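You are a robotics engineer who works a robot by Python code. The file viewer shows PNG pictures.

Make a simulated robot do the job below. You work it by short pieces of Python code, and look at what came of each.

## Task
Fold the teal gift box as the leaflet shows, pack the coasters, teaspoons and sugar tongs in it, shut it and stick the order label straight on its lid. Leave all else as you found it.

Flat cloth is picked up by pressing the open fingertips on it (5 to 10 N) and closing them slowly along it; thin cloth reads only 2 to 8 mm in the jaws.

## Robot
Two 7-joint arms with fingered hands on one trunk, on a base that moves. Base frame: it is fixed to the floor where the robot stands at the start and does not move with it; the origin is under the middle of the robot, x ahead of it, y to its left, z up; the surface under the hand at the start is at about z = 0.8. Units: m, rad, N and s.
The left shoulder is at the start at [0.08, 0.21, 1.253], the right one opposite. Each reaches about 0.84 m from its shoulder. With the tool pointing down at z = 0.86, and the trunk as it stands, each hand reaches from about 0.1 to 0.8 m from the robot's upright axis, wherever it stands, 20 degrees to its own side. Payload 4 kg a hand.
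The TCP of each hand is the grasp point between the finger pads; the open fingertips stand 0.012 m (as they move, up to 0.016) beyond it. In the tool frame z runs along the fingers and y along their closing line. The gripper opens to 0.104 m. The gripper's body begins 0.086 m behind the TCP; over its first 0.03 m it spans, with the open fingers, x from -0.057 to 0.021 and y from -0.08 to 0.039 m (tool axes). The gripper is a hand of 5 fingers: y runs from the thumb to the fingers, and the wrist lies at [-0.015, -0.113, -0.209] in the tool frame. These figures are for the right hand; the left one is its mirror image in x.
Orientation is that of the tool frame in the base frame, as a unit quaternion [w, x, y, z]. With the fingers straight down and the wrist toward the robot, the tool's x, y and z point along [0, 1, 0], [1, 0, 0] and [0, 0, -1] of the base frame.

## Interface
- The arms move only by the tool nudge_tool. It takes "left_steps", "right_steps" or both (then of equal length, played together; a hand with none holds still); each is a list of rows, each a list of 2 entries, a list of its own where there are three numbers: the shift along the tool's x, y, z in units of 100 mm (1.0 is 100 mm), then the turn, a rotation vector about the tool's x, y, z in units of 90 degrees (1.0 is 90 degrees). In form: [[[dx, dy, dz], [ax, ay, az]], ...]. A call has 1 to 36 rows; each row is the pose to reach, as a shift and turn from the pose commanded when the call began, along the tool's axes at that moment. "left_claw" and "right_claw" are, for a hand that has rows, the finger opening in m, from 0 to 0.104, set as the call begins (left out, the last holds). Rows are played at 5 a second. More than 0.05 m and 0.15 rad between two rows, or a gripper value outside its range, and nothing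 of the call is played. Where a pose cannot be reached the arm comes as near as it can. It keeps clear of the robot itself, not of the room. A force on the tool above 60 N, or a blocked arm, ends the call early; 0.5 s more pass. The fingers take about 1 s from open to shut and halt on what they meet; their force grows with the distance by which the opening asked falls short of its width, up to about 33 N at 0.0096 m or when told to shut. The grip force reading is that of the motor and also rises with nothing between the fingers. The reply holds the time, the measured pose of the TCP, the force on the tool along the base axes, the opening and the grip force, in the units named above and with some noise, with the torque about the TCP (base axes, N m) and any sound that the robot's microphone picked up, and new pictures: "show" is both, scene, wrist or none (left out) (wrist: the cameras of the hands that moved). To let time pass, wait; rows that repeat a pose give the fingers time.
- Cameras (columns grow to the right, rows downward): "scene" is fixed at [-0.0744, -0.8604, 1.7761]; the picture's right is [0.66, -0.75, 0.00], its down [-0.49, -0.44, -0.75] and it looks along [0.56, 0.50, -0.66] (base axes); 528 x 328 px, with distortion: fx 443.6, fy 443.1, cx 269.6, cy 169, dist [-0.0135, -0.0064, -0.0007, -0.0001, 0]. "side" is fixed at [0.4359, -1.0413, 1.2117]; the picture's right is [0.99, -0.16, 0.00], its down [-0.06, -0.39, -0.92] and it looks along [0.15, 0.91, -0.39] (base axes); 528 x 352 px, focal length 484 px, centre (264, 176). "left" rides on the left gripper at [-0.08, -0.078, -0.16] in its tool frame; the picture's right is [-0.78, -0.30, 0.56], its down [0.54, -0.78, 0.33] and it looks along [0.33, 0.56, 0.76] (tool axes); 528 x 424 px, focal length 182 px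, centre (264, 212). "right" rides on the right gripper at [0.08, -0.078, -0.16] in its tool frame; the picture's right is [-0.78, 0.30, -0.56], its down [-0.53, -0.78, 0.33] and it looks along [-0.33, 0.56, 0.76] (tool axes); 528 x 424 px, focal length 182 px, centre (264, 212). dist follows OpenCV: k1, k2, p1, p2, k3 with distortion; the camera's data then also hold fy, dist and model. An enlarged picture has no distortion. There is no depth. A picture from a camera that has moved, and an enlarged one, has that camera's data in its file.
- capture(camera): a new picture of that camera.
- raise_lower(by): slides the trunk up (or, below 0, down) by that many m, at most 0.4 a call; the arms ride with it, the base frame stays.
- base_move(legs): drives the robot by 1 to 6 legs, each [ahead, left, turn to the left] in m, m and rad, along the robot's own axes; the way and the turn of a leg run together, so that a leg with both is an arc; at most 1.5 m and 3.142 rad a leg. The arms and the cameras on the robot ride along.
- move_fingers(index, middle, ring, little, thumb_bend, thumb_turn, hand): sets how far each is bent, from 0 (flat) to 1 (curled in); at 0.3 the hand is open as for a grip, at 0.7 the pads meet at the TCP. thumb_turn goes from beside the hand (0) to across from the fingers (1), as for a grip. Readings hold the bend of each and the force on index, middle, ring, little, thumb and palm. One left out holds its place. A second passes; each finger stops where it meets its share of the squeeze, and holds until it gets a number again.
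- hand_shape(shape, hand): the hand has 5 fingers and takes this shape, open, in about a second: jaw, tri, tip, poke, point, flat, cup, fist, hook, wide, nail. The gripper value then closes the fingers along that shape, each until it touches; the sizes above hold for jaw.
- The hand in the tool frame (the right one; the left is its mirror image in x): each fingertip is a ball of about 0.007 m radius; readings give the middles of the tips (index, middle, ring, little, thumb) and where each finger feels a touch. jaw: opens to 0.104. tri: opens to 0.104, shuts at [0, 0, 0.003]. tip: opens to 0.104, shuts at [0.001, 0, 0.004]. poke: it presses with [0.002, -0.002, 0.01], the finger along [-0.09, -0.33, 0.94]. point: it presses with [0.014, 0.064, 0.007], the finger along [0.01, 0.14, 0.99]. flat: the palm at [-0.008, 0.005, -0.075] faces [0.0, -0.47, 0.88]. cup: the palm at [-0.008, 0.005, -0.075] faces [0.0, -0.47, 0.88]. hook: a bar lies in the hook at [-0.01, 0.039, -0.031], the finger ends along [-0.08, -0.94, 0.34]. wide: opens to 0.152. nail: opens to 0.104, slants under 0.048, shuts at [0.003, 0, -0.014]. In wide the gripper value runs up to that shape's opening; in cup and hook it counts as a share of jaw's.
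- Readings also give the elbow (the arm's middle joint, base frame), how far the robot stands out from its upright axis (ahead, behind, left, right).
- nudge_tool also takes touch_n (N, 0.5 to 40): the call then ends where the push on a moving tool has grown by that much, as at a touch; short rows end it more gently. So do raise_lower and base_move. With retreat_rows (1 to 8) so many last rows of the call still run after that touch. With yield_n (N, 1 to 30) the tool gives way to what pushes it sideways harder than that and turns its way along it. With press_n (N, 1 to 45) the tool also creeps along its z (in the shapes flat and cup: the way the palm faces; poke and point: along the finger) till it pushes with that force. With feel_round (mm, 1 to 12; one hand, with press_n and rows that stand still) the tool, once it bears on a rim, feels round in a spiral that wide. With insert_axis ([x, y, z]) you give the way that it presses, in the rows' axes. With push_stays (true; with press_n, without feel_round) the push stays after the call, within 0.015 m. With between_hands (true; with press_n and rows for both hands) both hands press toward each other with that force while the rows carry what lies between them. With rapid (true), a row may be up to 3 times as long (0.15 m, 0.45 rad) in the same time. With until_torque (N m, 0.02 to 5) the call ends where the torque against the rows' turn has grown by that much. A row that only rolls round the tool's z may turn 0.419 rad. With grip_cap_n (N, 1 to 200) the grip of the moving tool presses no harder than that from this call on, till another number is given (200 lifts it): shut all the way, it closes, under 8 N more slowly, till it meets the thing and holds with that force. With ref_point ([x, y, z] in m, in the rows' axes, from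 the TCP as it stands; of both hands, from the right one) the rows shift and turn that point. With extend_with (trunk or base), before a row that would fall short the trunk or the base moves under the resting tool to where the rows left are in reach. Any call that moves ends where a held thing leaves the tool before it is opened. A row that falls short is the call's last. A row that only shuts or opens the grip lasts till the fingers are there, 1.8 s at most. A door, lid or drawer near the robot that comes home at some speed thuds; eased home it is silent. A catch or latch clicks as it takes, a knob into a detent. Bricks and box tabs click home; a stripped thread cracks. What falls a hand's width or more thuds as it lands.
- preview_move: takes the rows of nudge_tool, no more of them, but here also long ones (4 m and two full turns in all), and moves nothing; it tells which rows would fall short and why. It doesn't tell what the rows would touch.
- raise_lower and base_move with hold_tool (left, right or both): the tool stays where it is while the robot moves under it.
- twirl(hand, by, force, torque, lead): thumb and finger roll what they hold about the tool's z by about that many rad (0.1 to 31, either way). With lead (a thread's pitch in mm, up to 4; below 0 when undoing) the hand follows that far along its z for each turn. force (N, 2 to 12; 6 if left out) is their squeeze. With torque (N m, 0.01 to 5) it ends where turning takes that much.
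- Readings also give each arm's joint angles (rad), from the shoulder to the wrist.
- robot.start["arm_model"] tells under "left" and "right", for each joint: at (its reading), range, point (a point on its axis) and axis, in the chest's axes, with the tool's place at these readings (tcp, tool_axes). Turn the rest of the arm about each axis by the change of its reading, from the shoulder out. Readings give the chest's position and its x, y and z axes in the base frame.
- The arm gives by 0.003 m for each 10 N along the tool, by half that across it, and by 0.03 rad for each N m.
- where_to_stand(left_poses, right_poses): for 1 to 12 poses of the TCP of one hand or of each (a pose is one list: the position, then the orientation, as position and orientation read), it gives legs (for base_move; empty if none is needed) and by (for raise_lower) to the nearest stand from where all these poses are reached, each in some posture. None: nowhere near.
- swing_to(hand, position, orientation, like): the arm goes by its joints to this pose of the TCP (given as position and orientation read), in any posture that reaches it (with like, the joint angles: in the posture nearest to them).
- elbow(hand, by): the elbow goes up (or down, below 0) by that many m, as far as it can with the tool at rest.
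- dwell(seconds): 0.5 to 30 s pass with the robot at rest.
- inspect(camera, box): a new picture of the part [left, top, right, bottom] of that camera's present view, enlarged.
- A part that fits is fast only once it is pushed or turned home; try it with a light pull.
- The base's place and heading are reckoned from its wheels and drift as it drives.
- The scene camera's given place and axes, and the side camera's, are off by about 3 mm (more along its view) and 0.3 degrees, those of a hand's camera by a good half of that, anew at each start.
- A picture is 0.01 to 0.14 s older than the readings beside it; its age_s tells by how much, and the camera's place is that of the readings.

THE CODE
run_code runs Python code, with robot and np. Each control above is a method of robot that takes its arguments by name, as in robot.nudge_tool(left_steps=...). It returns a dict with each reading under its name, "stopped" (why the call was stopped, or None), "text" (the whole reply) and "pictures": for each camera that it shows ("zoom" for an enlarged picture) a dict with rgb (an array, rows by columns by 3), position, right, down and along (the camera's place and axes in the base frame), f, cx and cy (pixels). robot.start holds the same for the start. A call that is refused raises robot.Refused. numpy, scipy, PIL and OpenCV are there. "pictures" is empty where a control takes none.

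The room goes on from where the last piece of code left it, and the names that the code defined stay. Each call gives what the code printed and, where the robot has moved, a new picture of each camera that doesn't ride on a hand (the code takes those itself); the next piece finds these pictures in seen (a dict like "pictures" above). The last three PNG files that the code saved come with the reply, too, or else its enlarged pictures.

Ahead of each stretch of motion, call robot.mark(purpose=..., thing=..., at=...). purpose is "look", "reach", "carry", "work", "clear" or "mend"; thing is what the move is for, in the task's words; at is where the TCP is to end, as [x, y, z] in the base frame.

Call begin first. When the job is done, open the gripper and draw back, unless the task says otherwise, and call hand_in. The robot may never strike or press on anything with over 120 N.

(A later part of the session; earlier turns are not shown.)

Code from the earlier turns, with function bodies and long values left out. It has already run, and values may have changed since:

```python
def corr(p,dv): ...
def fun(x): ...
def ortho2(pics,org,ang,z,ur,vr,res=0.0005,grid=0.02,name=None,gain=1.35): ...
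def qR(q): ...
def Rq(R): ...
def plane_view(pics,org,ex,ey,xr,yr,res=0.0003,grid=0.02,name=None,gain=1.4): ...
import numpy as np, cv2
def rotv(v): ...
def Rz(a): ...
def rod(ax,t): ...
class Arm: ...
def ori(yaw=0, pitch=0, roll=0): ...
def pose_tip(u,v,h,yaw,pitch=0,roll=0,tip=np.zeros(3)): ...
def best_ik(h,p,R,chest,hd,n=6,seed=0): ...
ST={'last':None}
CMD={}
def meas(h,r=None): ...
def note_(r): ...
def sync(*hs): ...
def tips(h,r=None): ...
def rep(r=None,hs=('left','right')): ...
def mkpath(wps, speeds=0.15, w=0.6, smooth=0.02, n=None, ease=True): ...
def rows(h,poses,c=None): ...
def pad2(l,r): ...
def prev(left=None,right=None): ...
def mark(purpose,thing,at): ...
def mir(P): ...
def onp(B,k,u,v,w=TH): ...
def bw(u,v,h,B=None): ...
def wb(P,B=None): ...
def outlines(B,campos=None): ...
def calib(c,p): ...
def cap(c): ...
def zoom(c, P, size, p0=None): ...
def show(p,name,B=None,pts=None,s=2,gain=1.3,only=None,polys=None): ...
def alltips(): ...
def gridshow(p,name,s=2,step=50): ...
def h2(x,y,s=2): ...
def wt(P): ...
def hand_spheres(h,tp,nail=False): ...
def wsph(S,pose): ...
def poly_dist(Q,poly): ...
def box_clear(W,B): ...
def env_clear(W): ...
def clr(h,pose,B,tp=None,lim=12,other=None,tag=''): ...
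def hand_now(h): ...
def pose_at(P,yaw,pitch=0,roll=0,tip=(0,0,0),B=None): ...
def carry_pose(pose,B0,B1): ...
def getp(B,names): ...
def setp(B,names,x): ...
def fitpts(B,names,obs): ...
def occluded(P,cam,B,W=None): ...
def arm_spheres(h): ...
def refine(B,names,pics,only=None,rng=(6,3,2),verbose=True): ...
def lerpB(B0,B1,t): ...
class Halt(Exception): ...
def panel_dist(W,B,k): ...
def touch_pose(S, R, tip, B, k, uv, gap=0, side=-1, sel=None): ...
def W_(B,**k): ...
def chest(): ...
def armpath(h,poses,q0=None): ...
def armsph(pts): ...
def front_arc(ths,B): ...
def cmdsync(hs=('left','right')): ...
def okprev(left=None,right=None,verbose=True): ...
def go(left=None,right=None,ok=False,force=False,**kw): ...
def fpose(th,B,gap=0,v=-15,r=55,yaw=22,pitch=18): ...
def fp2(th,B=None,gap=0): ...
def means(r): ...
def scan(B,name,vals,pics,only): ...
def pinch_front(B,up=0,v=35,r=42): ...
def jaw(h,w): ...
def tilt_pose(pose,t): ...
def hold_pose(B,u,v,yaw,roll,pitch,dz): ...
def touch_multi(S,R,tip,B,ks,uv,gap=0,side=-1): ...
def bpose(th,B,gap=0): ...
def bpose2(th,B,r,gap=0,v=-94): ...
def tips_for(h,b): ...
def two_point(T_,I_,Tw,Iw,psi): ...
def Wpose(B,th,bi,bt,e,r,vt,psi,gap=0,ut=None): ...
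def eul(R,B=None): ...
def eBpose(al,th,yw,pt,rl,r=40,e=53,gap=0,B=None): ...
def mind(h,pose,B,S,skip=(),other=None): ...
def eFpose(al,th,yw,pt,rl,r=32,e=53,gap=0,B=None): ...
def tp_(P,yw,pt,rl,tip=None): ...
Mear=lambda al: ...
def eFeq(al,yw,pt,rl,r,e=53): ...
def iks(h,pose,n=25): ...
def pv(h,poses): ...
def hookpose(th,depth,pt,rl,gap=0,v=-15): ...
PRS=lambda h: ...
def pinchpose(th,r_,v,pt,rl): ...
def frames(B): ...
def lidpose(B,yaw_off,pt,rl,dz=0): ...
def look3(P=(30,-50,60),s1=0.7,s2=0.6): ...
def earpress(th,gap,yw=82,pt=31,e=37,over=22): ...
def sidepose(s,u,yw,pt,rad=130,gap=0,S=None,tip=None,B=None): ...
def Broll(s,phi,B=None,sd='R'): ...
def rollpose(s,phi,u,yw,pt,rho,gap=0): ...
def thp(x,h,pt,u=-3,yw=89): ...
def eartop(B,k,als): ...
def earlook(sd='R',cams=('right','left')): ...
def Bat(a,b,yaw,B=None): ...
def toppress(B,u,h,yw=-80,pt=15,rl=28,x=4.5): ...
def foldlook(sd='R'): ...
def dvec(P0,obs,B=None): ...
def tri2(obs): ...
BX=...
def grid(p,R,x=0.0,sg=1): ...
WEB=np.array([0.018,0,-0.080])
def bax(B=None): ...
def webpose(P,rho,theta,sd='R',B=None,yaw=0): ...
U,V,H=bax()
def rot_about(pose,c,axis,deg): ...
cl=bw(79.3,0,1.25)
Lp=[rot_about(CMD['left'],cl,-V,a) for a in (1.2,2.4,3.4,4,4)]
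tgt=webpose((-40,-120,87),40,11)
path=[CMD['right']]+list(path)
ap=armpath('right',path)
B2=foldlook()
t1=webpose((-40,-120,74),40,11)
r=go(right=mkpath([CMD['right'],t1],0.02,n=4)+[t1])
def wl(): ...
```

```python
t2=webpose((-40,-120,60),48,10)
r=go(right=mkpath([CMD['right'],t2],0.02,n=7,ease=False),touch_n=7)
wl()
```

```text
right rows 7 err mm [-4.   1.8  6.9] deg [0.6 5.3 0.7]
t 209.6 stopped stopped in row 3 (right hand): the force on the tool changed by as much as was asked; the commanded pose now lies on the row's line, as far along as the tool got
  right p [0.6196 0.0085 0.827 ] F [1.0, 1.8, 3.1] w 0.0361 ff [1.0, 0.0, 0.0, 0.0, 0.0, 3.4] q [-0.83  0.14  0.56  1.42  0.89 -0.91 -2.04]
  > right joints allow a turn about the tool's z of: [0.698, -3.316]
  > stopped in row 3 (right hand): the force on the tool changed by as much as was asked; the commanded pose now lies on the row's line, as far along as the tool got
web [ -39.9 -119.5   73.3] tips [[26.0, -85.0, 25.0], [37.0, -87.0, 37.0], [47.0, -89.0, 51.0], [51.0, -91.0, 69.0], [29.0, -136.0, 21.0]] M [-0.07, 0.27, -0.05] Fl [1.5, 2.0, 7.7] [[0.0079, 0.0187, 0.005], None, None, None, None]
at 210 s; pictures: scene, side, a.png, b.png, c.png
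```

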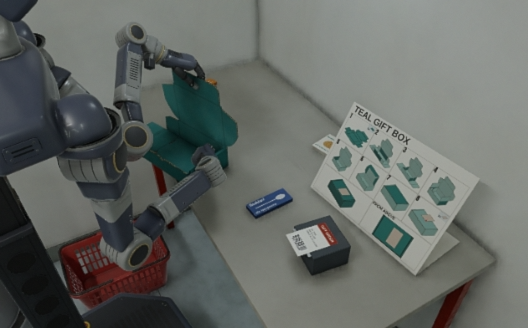

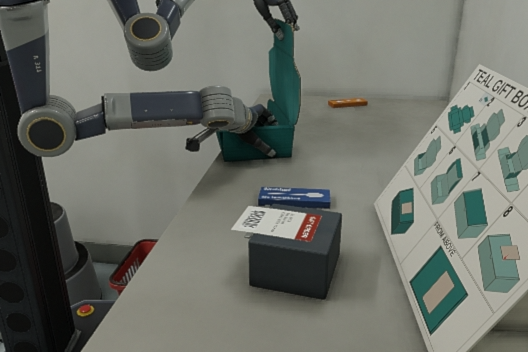

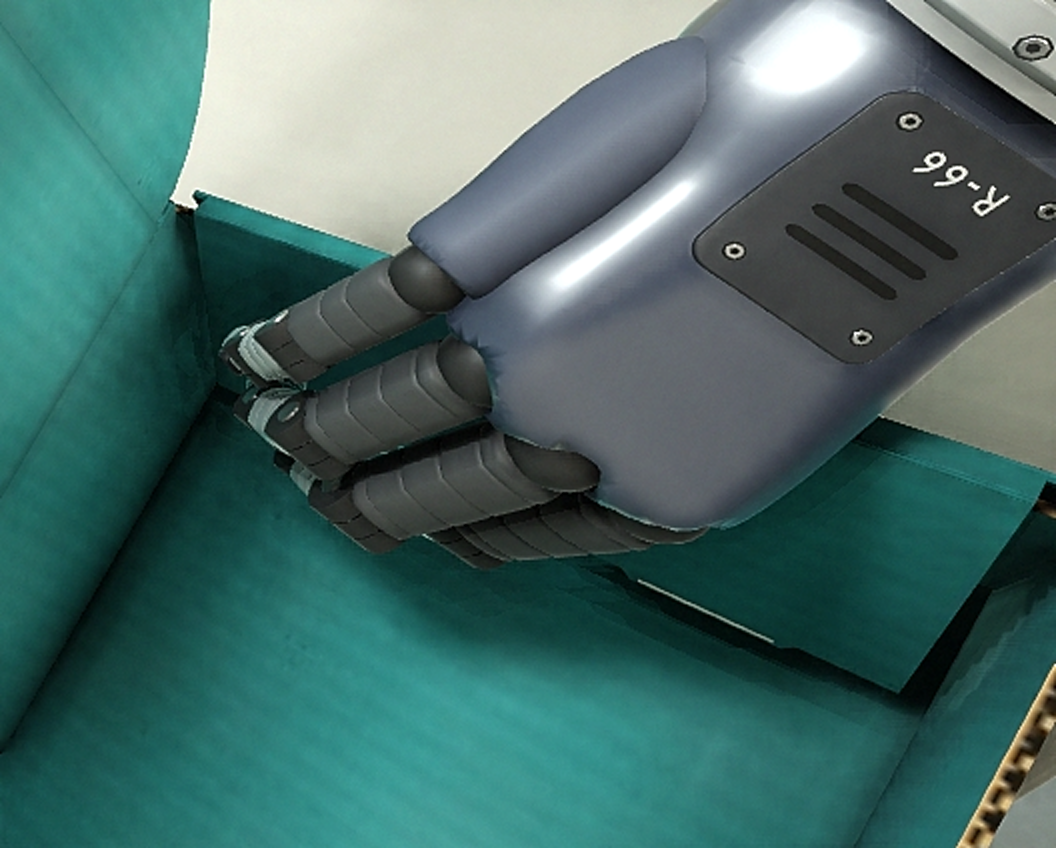

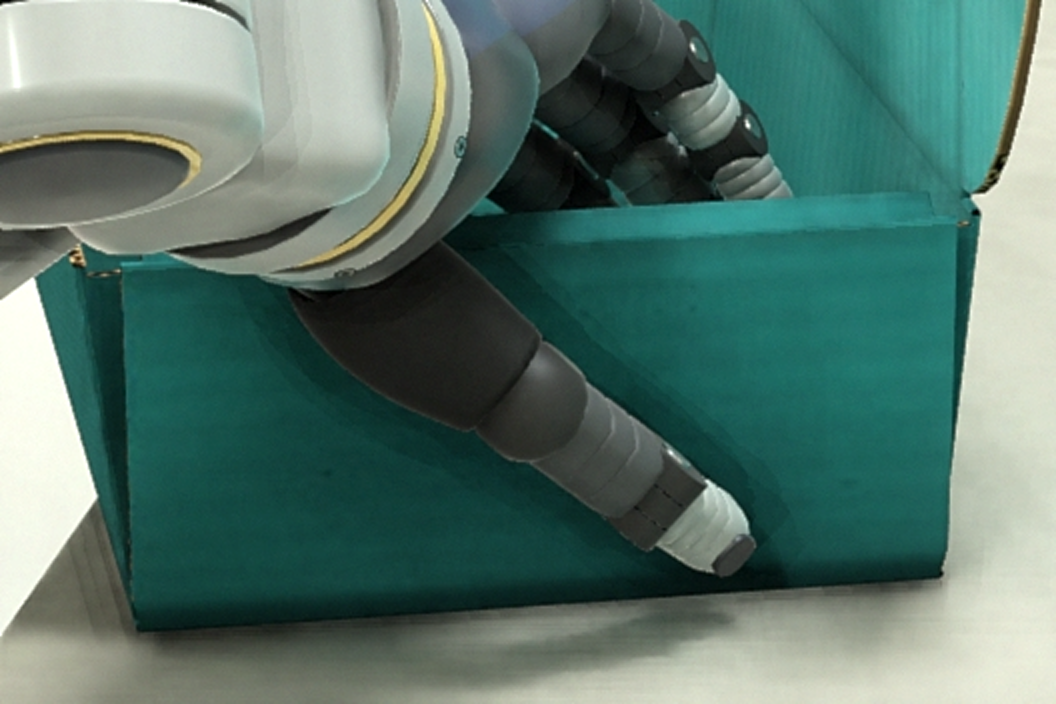

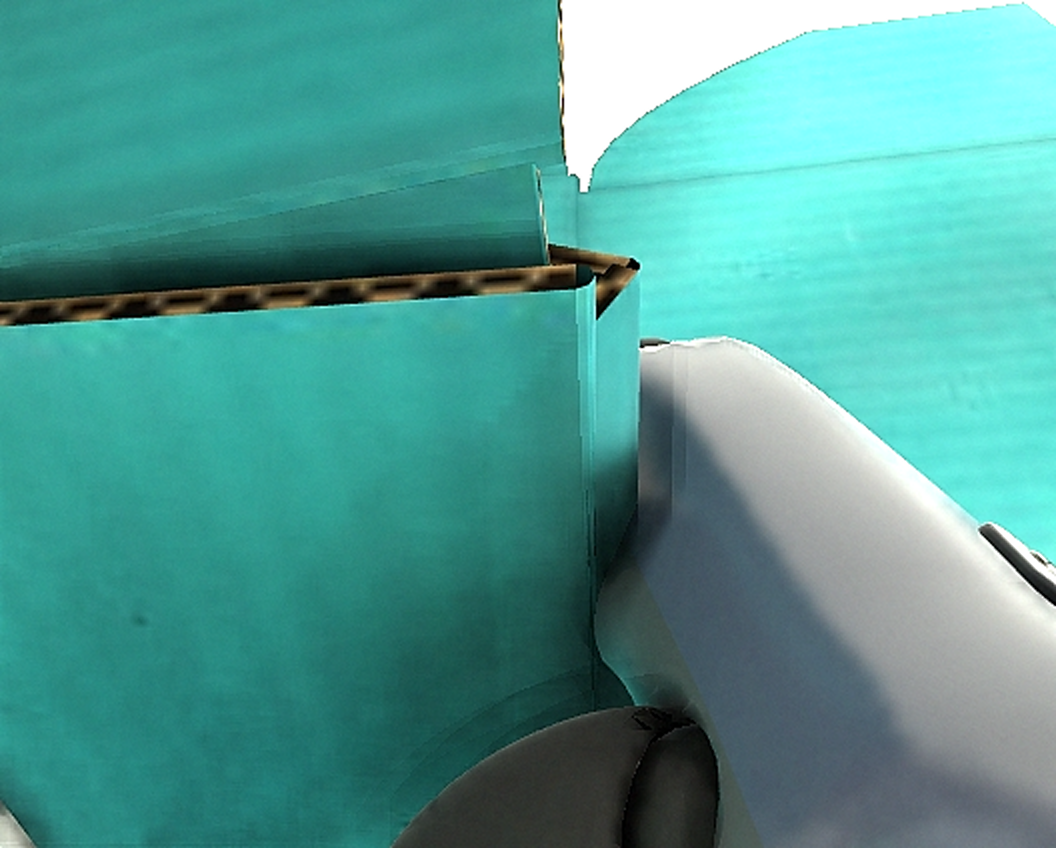

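```python
def sh(pose,d): return (pose[0]+np.array(d,float),pose[1])
c0=CMD['right']; print(np.round(wb(c0[0]+c0[1]@WEB,BX),1), np.round(eul(c0[1]),1))
t3=webpose((-40,-120,59),45,10)
r=go(right=mkpath([c0,t3],0.02,n=5)+[t3])
wl(); print(r.get('sound'), [l for l in r['text'].split('\n') if 'sound' in l or 'click' in l])
```

```text
[ -41.5 -120.4   69.4] [ 90.   10.6 -43.6]
right rows 6 err mm [-1.5  2.7  9. ] deg [ 0.1  1.4 -0.3]
t 211.1 stopped None
  right p [0.6199 0.01   0.8244] F [-1.4, 0.8, 19.9] w 0.0357 ff [0.6, 0.1, 0.0, 0.0, 0.0, 18.7] q [-0.83  0.14  0.55  1.41  0.89 -0.88 -2.05]
  > right joints allow a turn about the tool's z of: [0.698, -3.84]
web [ -40.4 -117.    69.7] tips [[26.0, -84.0, 22.0], [38.0, -86.0, 34.0], [47.0, -87.0, 48.0], [50.0, -90.0, 67.0], [30.0, -135.0, 18.0]] M [-0.24, 1.27, -0.09] Fl [0.9, 2.3, 9.1] [[0.0066, 0.0196, 0.0051], None, None, None, None]
None []
at 211 s; pictures: scene, side, a.png, b.png, c.png
```

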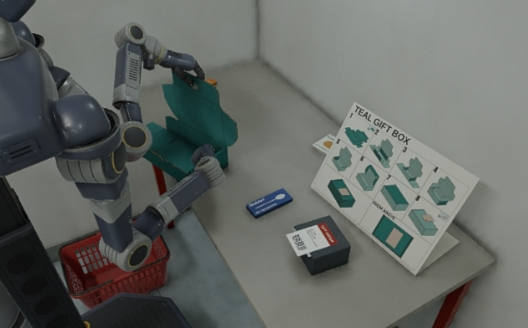

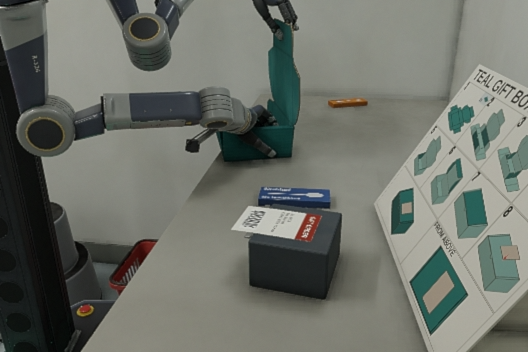

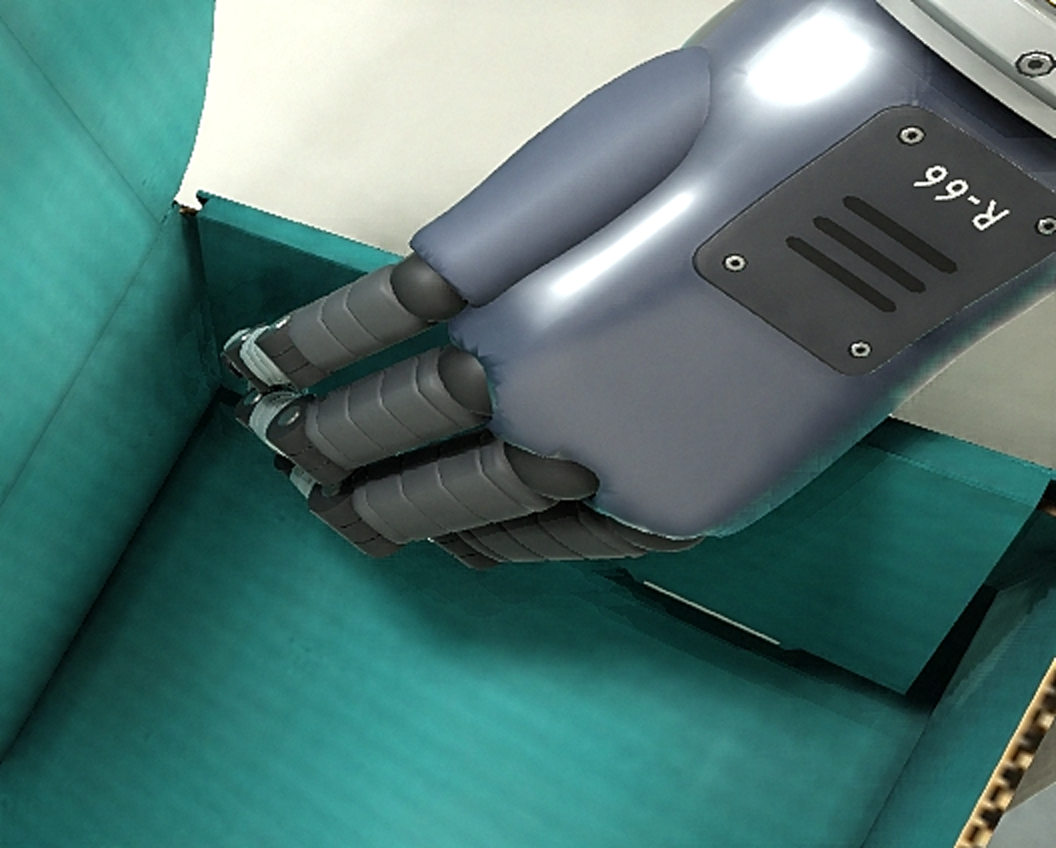

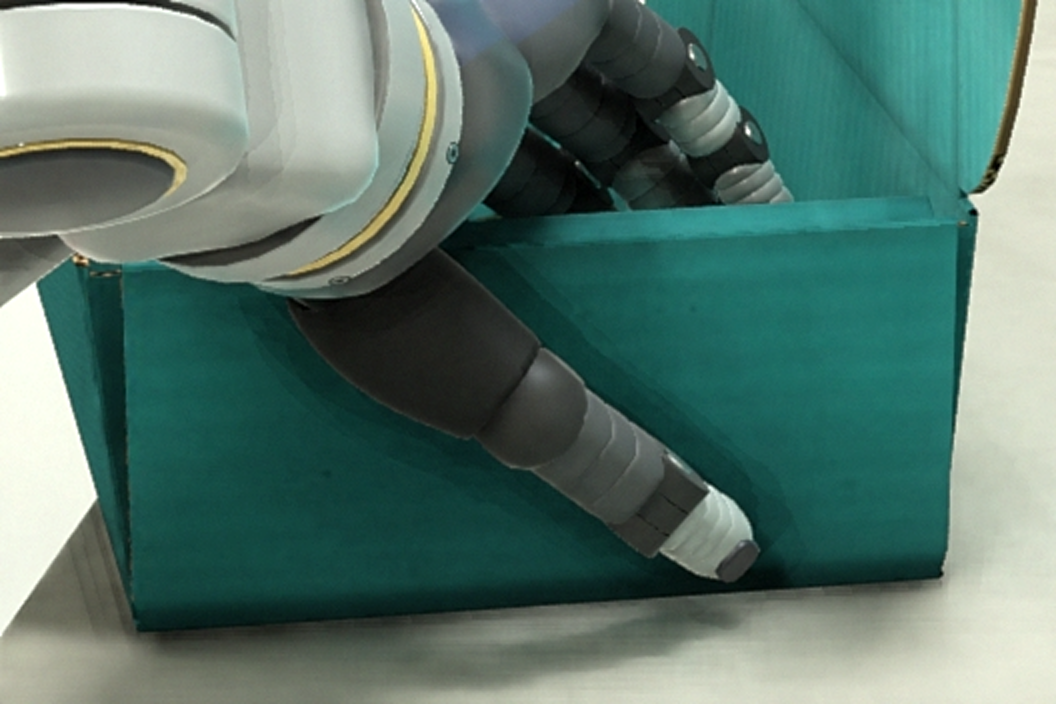

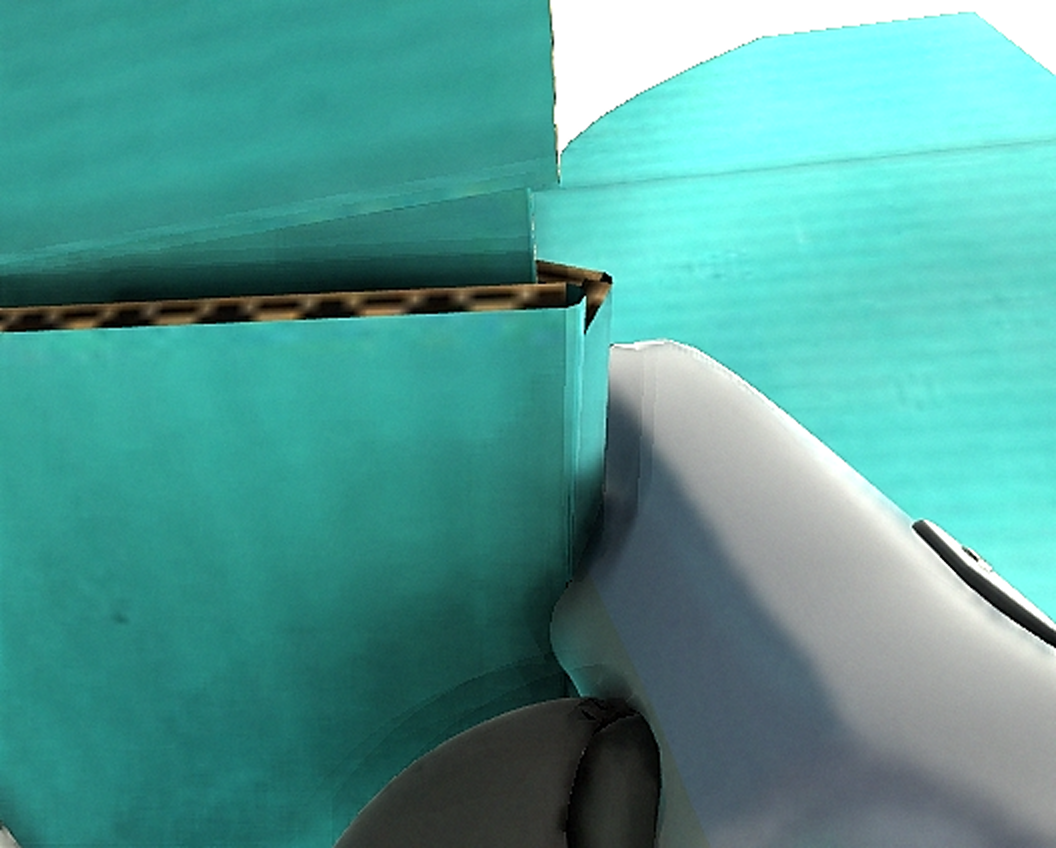

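```python
t4=webpose((-40,-121,51),47,9)
r=go(right=mkpath([CMD['right'],t4],0.02,n=3)+[t4])
wl(); print([l for l in r['text'].split('\n') if 'sound' in l or 'click' in l])
```

```text
right rows 4 err mm [-1.4  3.4 15. ] deg [ 0.2  2.4 -0.8]
t 212.0 stopped None
  right p [0.6215 0.0086 0.8247] F [-1.9, 2.7, 33.7] w 0.0369 ff [0.7, 0.0, 0.1, 0.0, 0.0, 32.1] q [-0.83  0.13  0.54  1.42  0.88 -0.85 -2.05]
  > right joints allow a turn about the tool's z of: [0.524, -3.84]
web [ -39.6 -116.8   68.9] tips [[29.0, -85.0, 23.0], [40.0, -87.0, 34.0], [49.0, -88.0, 48.0], [52.0, -91.0, 67.0], [31.0, -136.0, 19.0]] M [-0.41, 2.27, -0.17] Fl [0.5, 0.4, 8.1] [[0.0071, 0.0193, 0.005], None, None, None, None]
[]
at 212 s; pictures: scene, side, a.png, b.png, c.png
```

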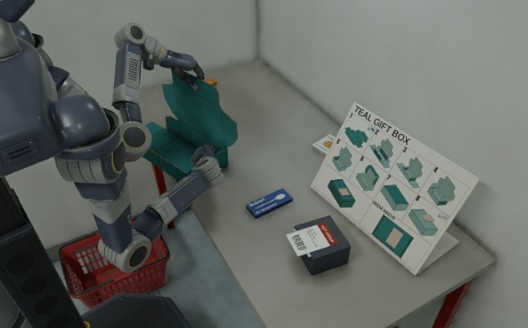

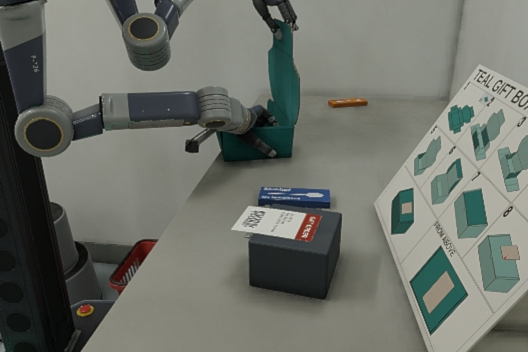

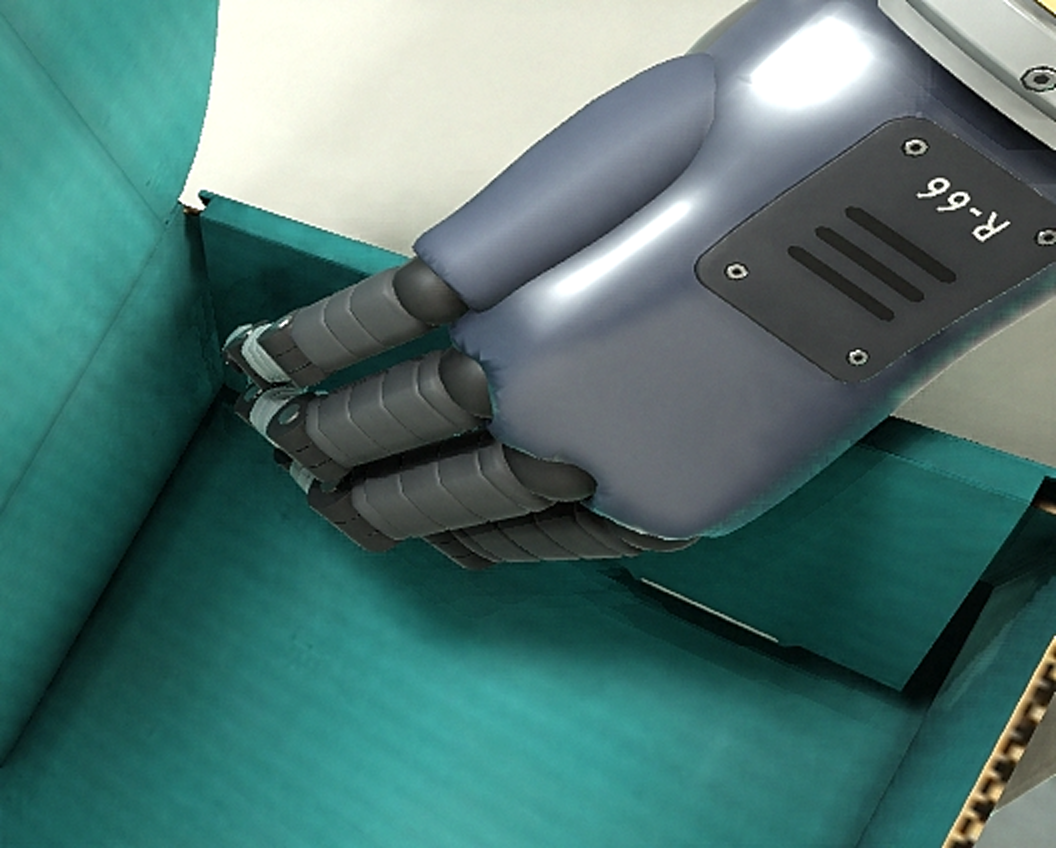

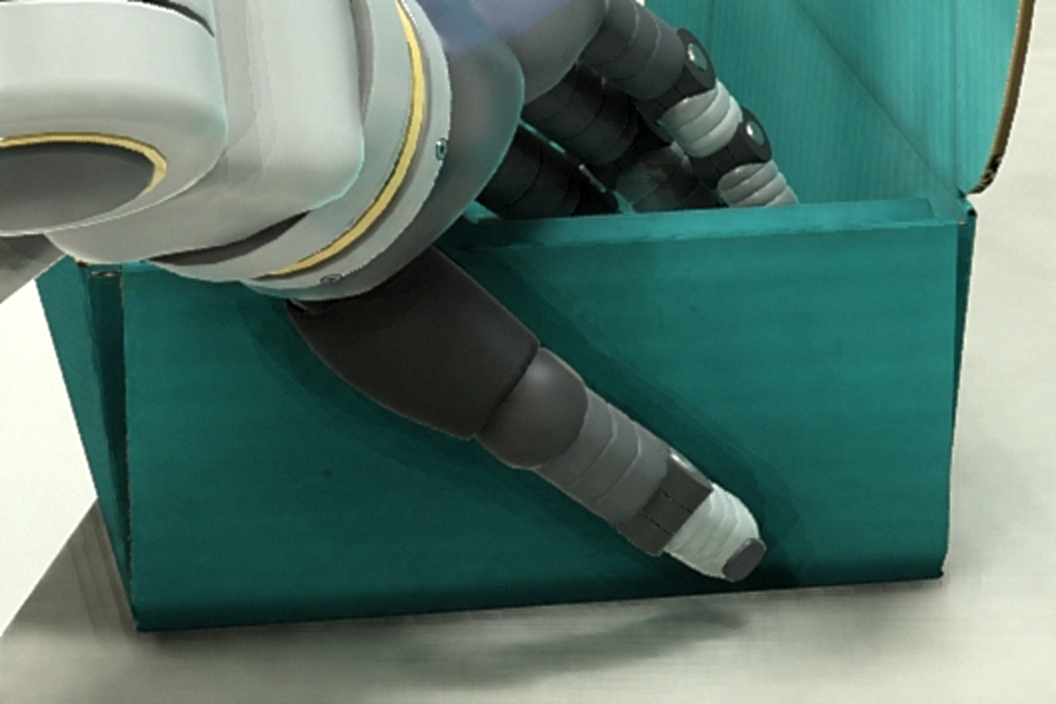

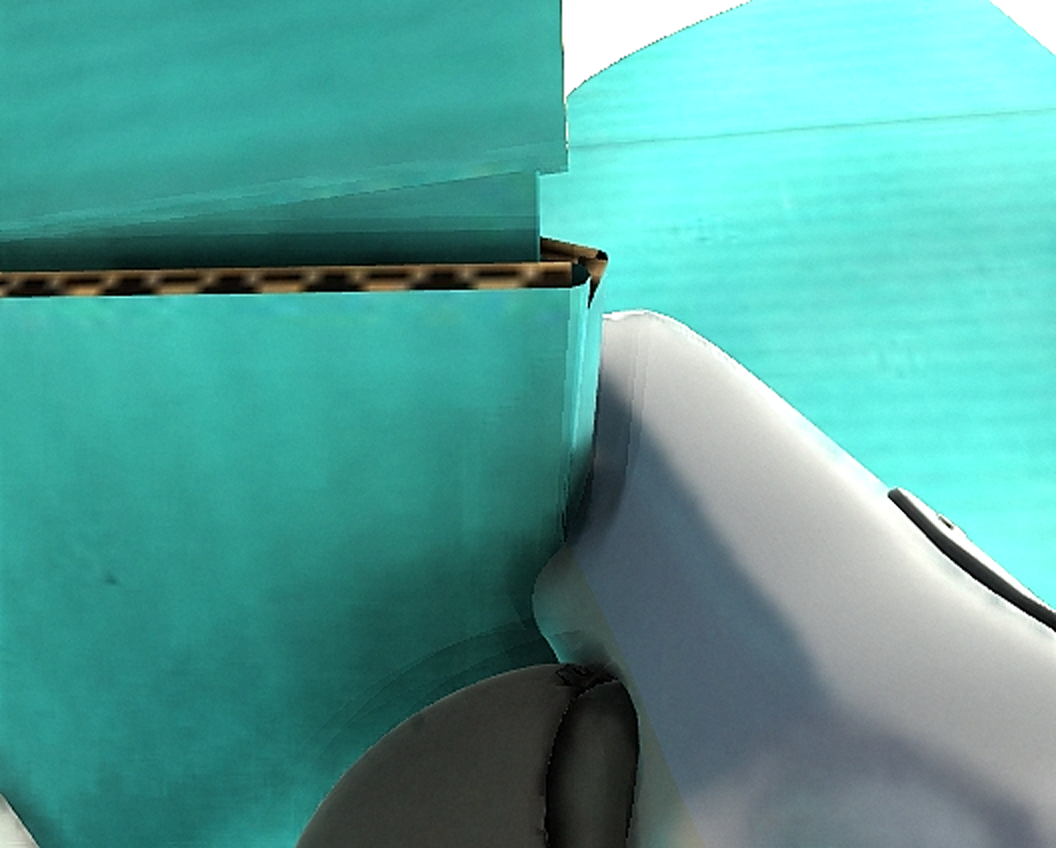

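```python
t5=webpose((-40,-121,51),47,3)
r=go(right=mkpath([CMD['right'],t5],0.02,n=3)+[t5],right_claw=0.022)
wl(); print([l for l in r['text'].split('\n') if 'sound' in l or 'click' in l])
```

```text
right rows 4 err mm [-1.2  0.6 14.4] deg [ 0.   2.6 -1.6]
t 213.3 stopped None
  right p [0.6218 0.0015 0.8237] F [-2.7, 1.5, 30.5] w 0.0203 ff [6.4, 3.1, 0.1, 0.0, 14.6, 29.7] q [-0.86  0.14  0.52  1.46  0.7  -0.85 -1.95]
  > right joints allow a turn about the tool's z of: [0.698, -1.92]
web [ -39.3 -118.5   68.6] tips [[29.0, -102.0, 19.0], [39.0, -103.0, 31.0], [49.0, -104.0, 44.0], [52.0, -103.0, 63.0], [30.0, -130.0, 23.0]] M [-0.36, 1.94, -0.42] Fl [1.0, 1.8, 7.2] [[0.0056, 0.0118, 0.0029], [-0.0109, 0.0107, 0.0031], None, None, [0.0, -0.0075, 0.001]]
[]
at 213 s; pictures: scene, side, a.png, b.png, c.png
```

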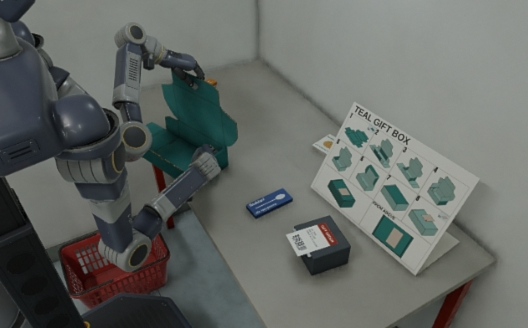

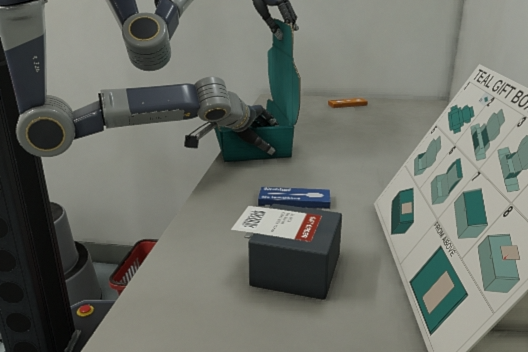

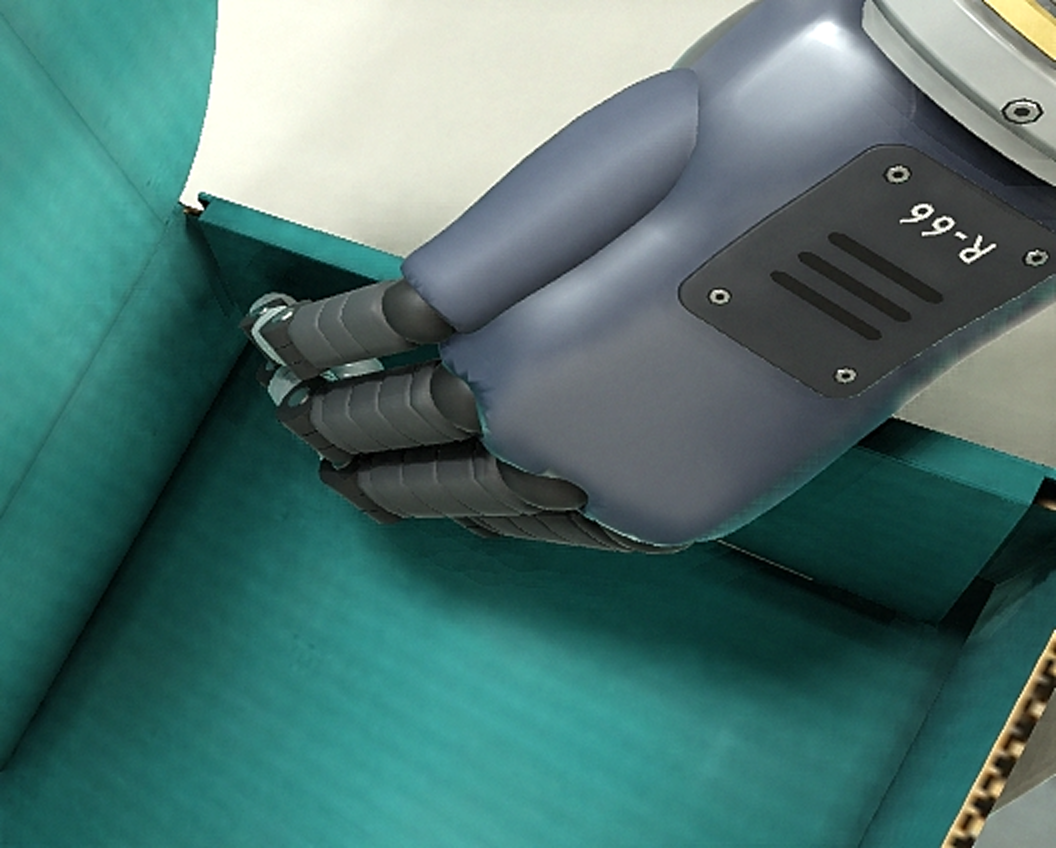

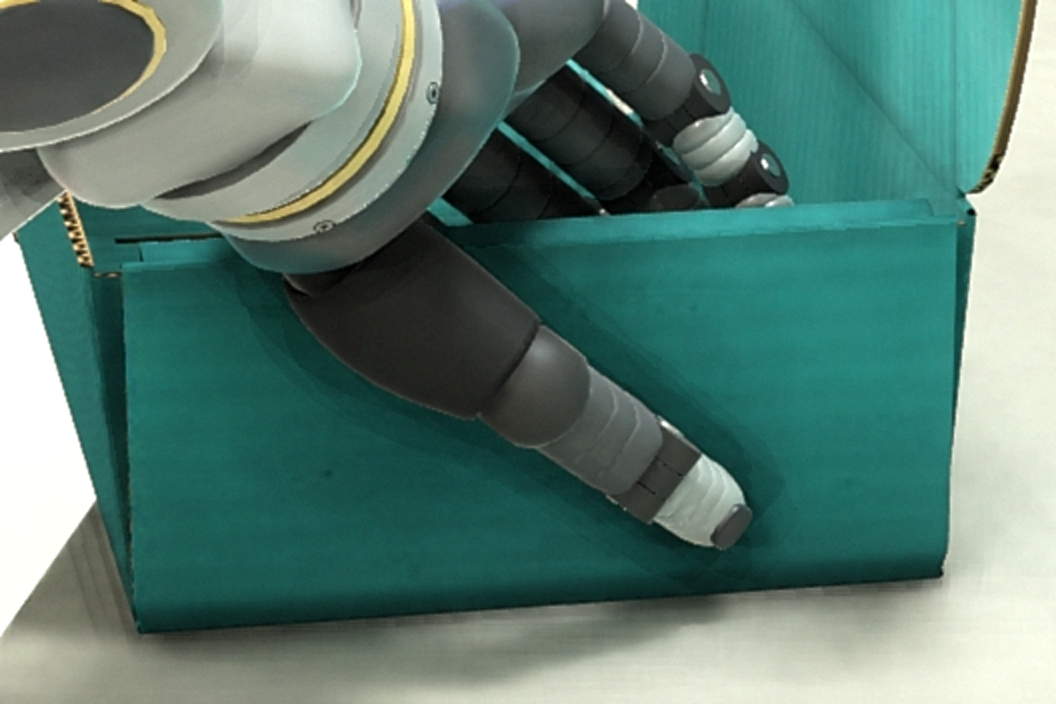

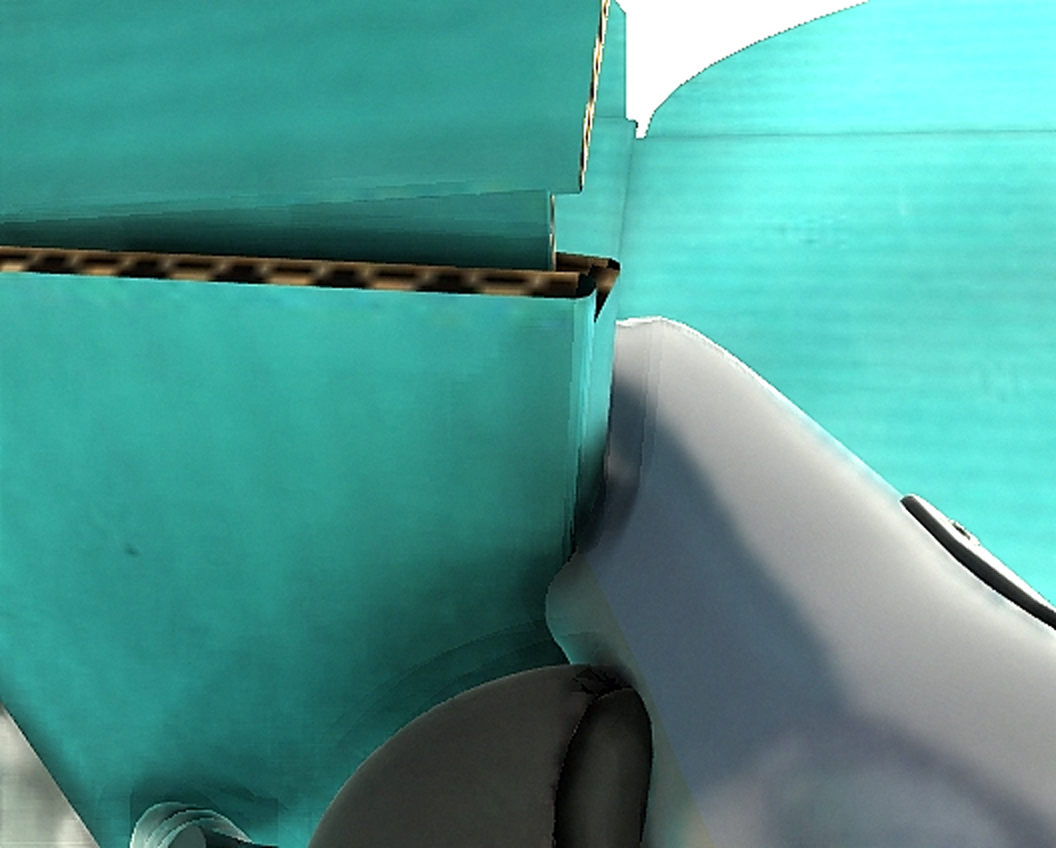

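```python
t6=webpose((-40,-121,52),47,0.5)
r=go(right=[t6,t6,t6,t6],right_claw=0.0)
wl(); print([l for l in r['text'].split('\n') if 'sound' in l or 'click' in l or 'heard' in l])
```

```text
right rows 4 err mm [-1.6  2.5 14.6] deg [ 0.1  2.  -0.8]
t 214.2 stopped None
  right p [0.6214 0.0016 0.8248] F [-1.7, 2.1, 26.9] w 0.0168 ff [14.9, 8.0, 2.4, 0.0, 27.2, 23.6] q [-0.86  0.14  0.52  1.47  0.65 -0.87 -1.95]
  > right joints allow a turn about the tool's z of: [0.698, -1.92]
web [ -40.1 -117.5   69. ] tips [[26.0, -102.0, 19.0], [39.0, -103.0, 30.0], [49.0, -104.0, 45.0], [51.0, -104.0, 63.0], [29.0, -129.0, 23.0]] M [-0.19, 1.6, -0.3] Fl [0.1, 1.7, 7.5] [[0.0072, 0.0116, 0.0029], [-0.0105, 0.0099, 0.0031], [-0.0266, 0.0088, 0.0004], None, [0.0012, -0.0055, 0.0004]]
[]
at 214 s; pictures: scene, side, a.png, b.png, c.png
```

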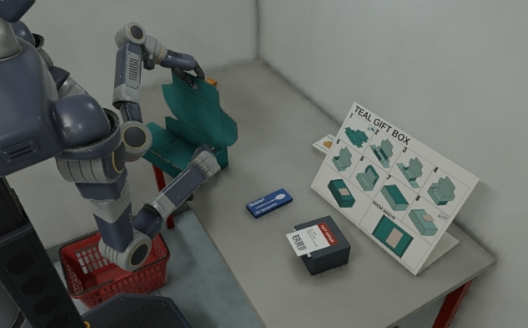

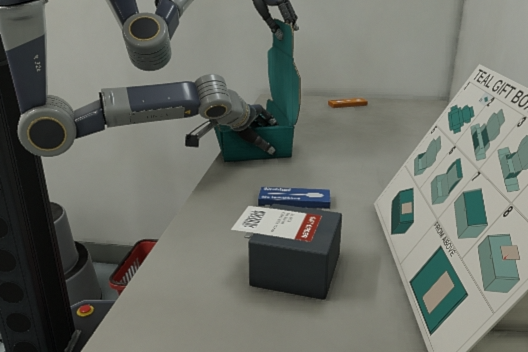

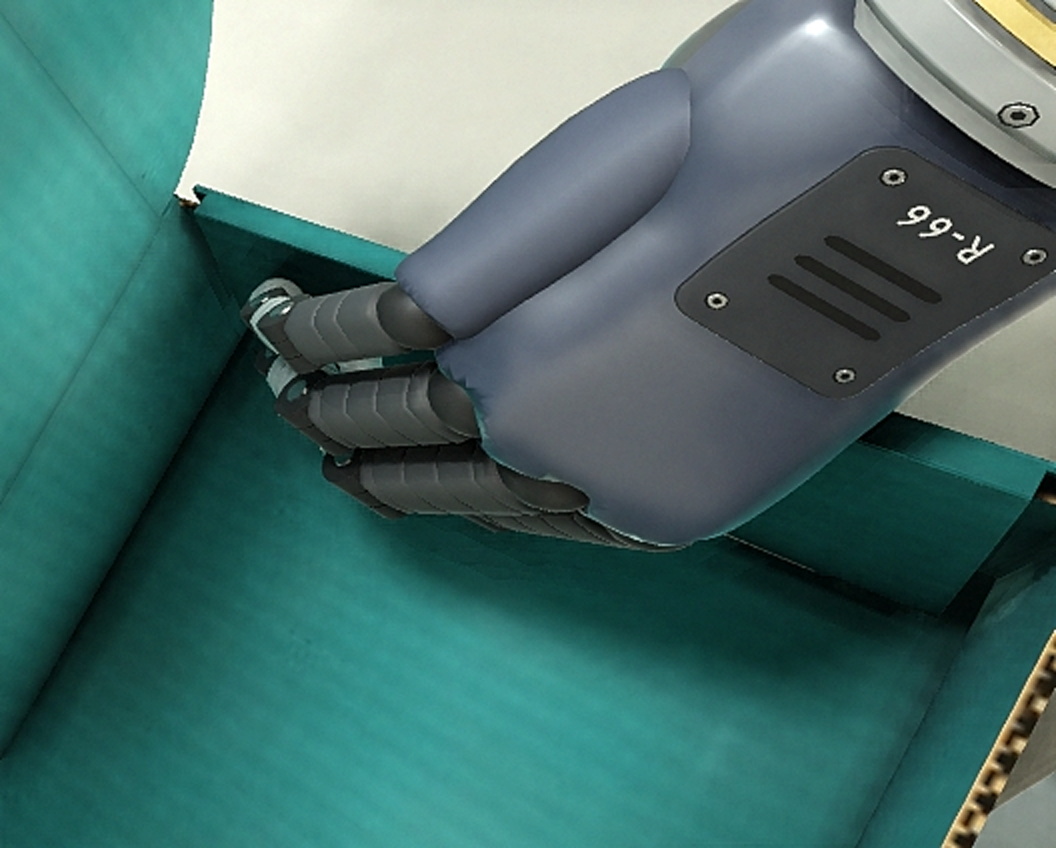

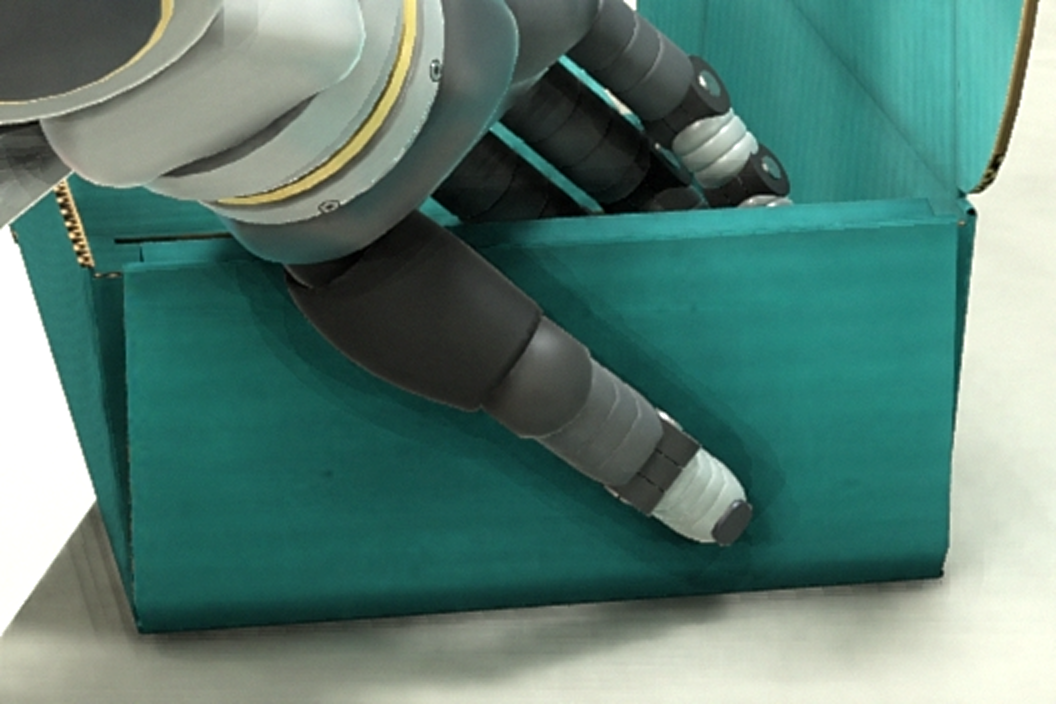

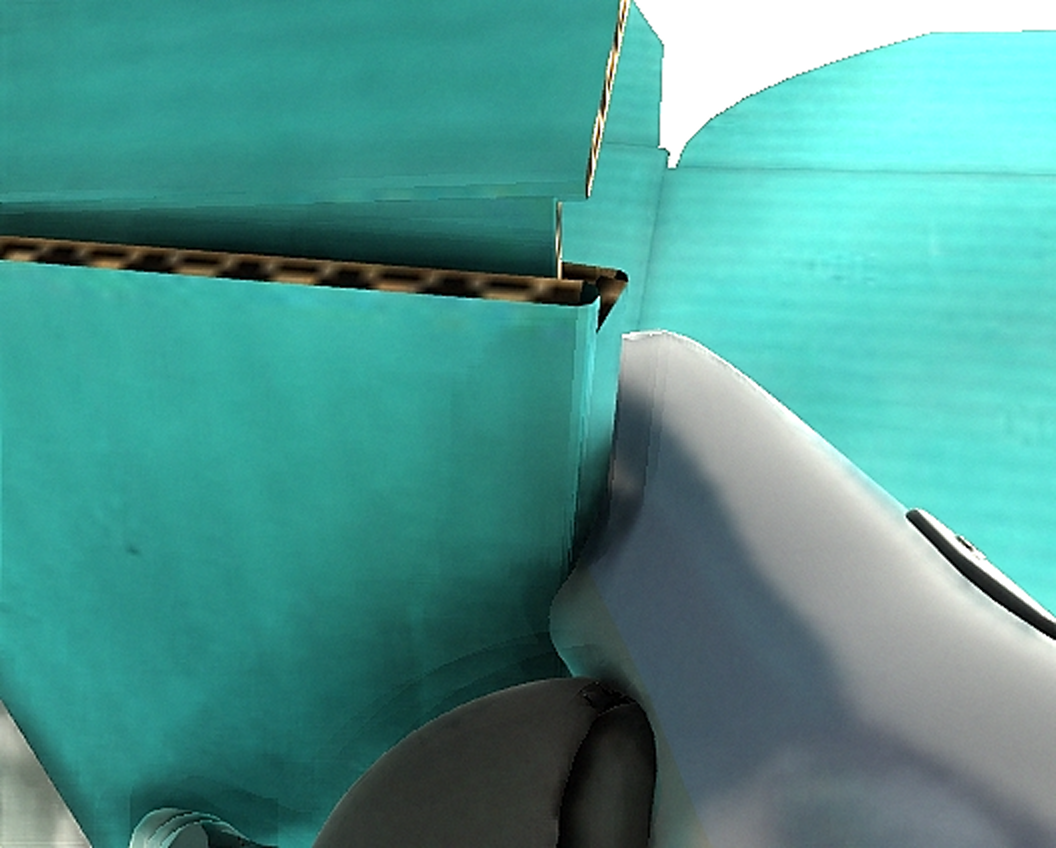

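```python
print(r['text'][-900:])
ps,pd,pr,pl=look3((0,-20,40),0.6,0.55)
B2=refine(BX,['x','y','yaw','front','back','lid'],[ps,pd,pr],only=['base','front','back','lid','dustR','dustL','sideL','innerL','eFL','eBL'],rng=(6,3,2))
z1=zoom('left',bw(-55,-110,15),0.13)
slot=[bw(-58,-114,2.5,B2),bw(-26,-114,2.5,B2),bw(-26,-119,2.5,B2),bw(-58,-119,2.5,B2),bw(-58,-114,2.5,B2)]
show(z1,'a.png',None,gain=3.2)
show(z1,'b.png',W_(B2,sideR=89.5,stripR=77,innerR=96),gain=3.2,polys=[slot],only=['base','front','innerR','stripR'])
show(zoom('right',bw(-77,-120,68),0.03),'c.png',None,gain=2.4)
```

```text
19, 1.6, -0.3]
right_grip_width: 0.0168
right_grip_force: 33.3
right_shape: wide
right_bend: [0.64, 0.65, 0.66, 0.66, 0.65, 1.0]
right_finger forces: [14.9, 8.0, 2.4, 0.0, 27.2, 23.6]
right_fingertips: [[0.0074, 0.0164, 0.0023], [-0.0097, 0.0152, 0.0033], [-0.0275, 0.0148, -0.0005], [-0.0418, 0.015, -0.0119], [0.001, -0.0105, 0.0016]]
right_touch: [[0.0072, 0.0116, 0.0029], [-0.0105, 0.0099, 0.0031], [-0.0266, 0.0088, 0.0004], -, [0.0012, -0.0055, 0.0004]]
right_joint angles: [-0.857, 0.145, 0.517, 1.466, 0.654, -0.869, -1.946]
right_elbow: [0.1894, -0.1648, 0.9561]
right joints allow a turn about the tool's z of: [0.698, -1.92]
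trunk travel left (down, up): [-0.629, 0.211]
robot x, y, heading: [0.1354, 0.0348, -0.171]
stands out: [0.556, 0.27, 0.301, 0.301]
chest position: [0.1311, 0.0334, 1.2545]
chest axes: [[0.9847, -0.1742, 0.0013], [0.1742, 0.9847, -0.0001], [-0.0013, 0.0003, 1.0]]
refine {'x': 589.5, 'y': 120.0, 'yaw': 1.4, 'front': 88.1, 'back': 86.1, 'lid': 5.6} n 600 med 0.48
at 214 s; pictures: a.png, b.png, c.png
```

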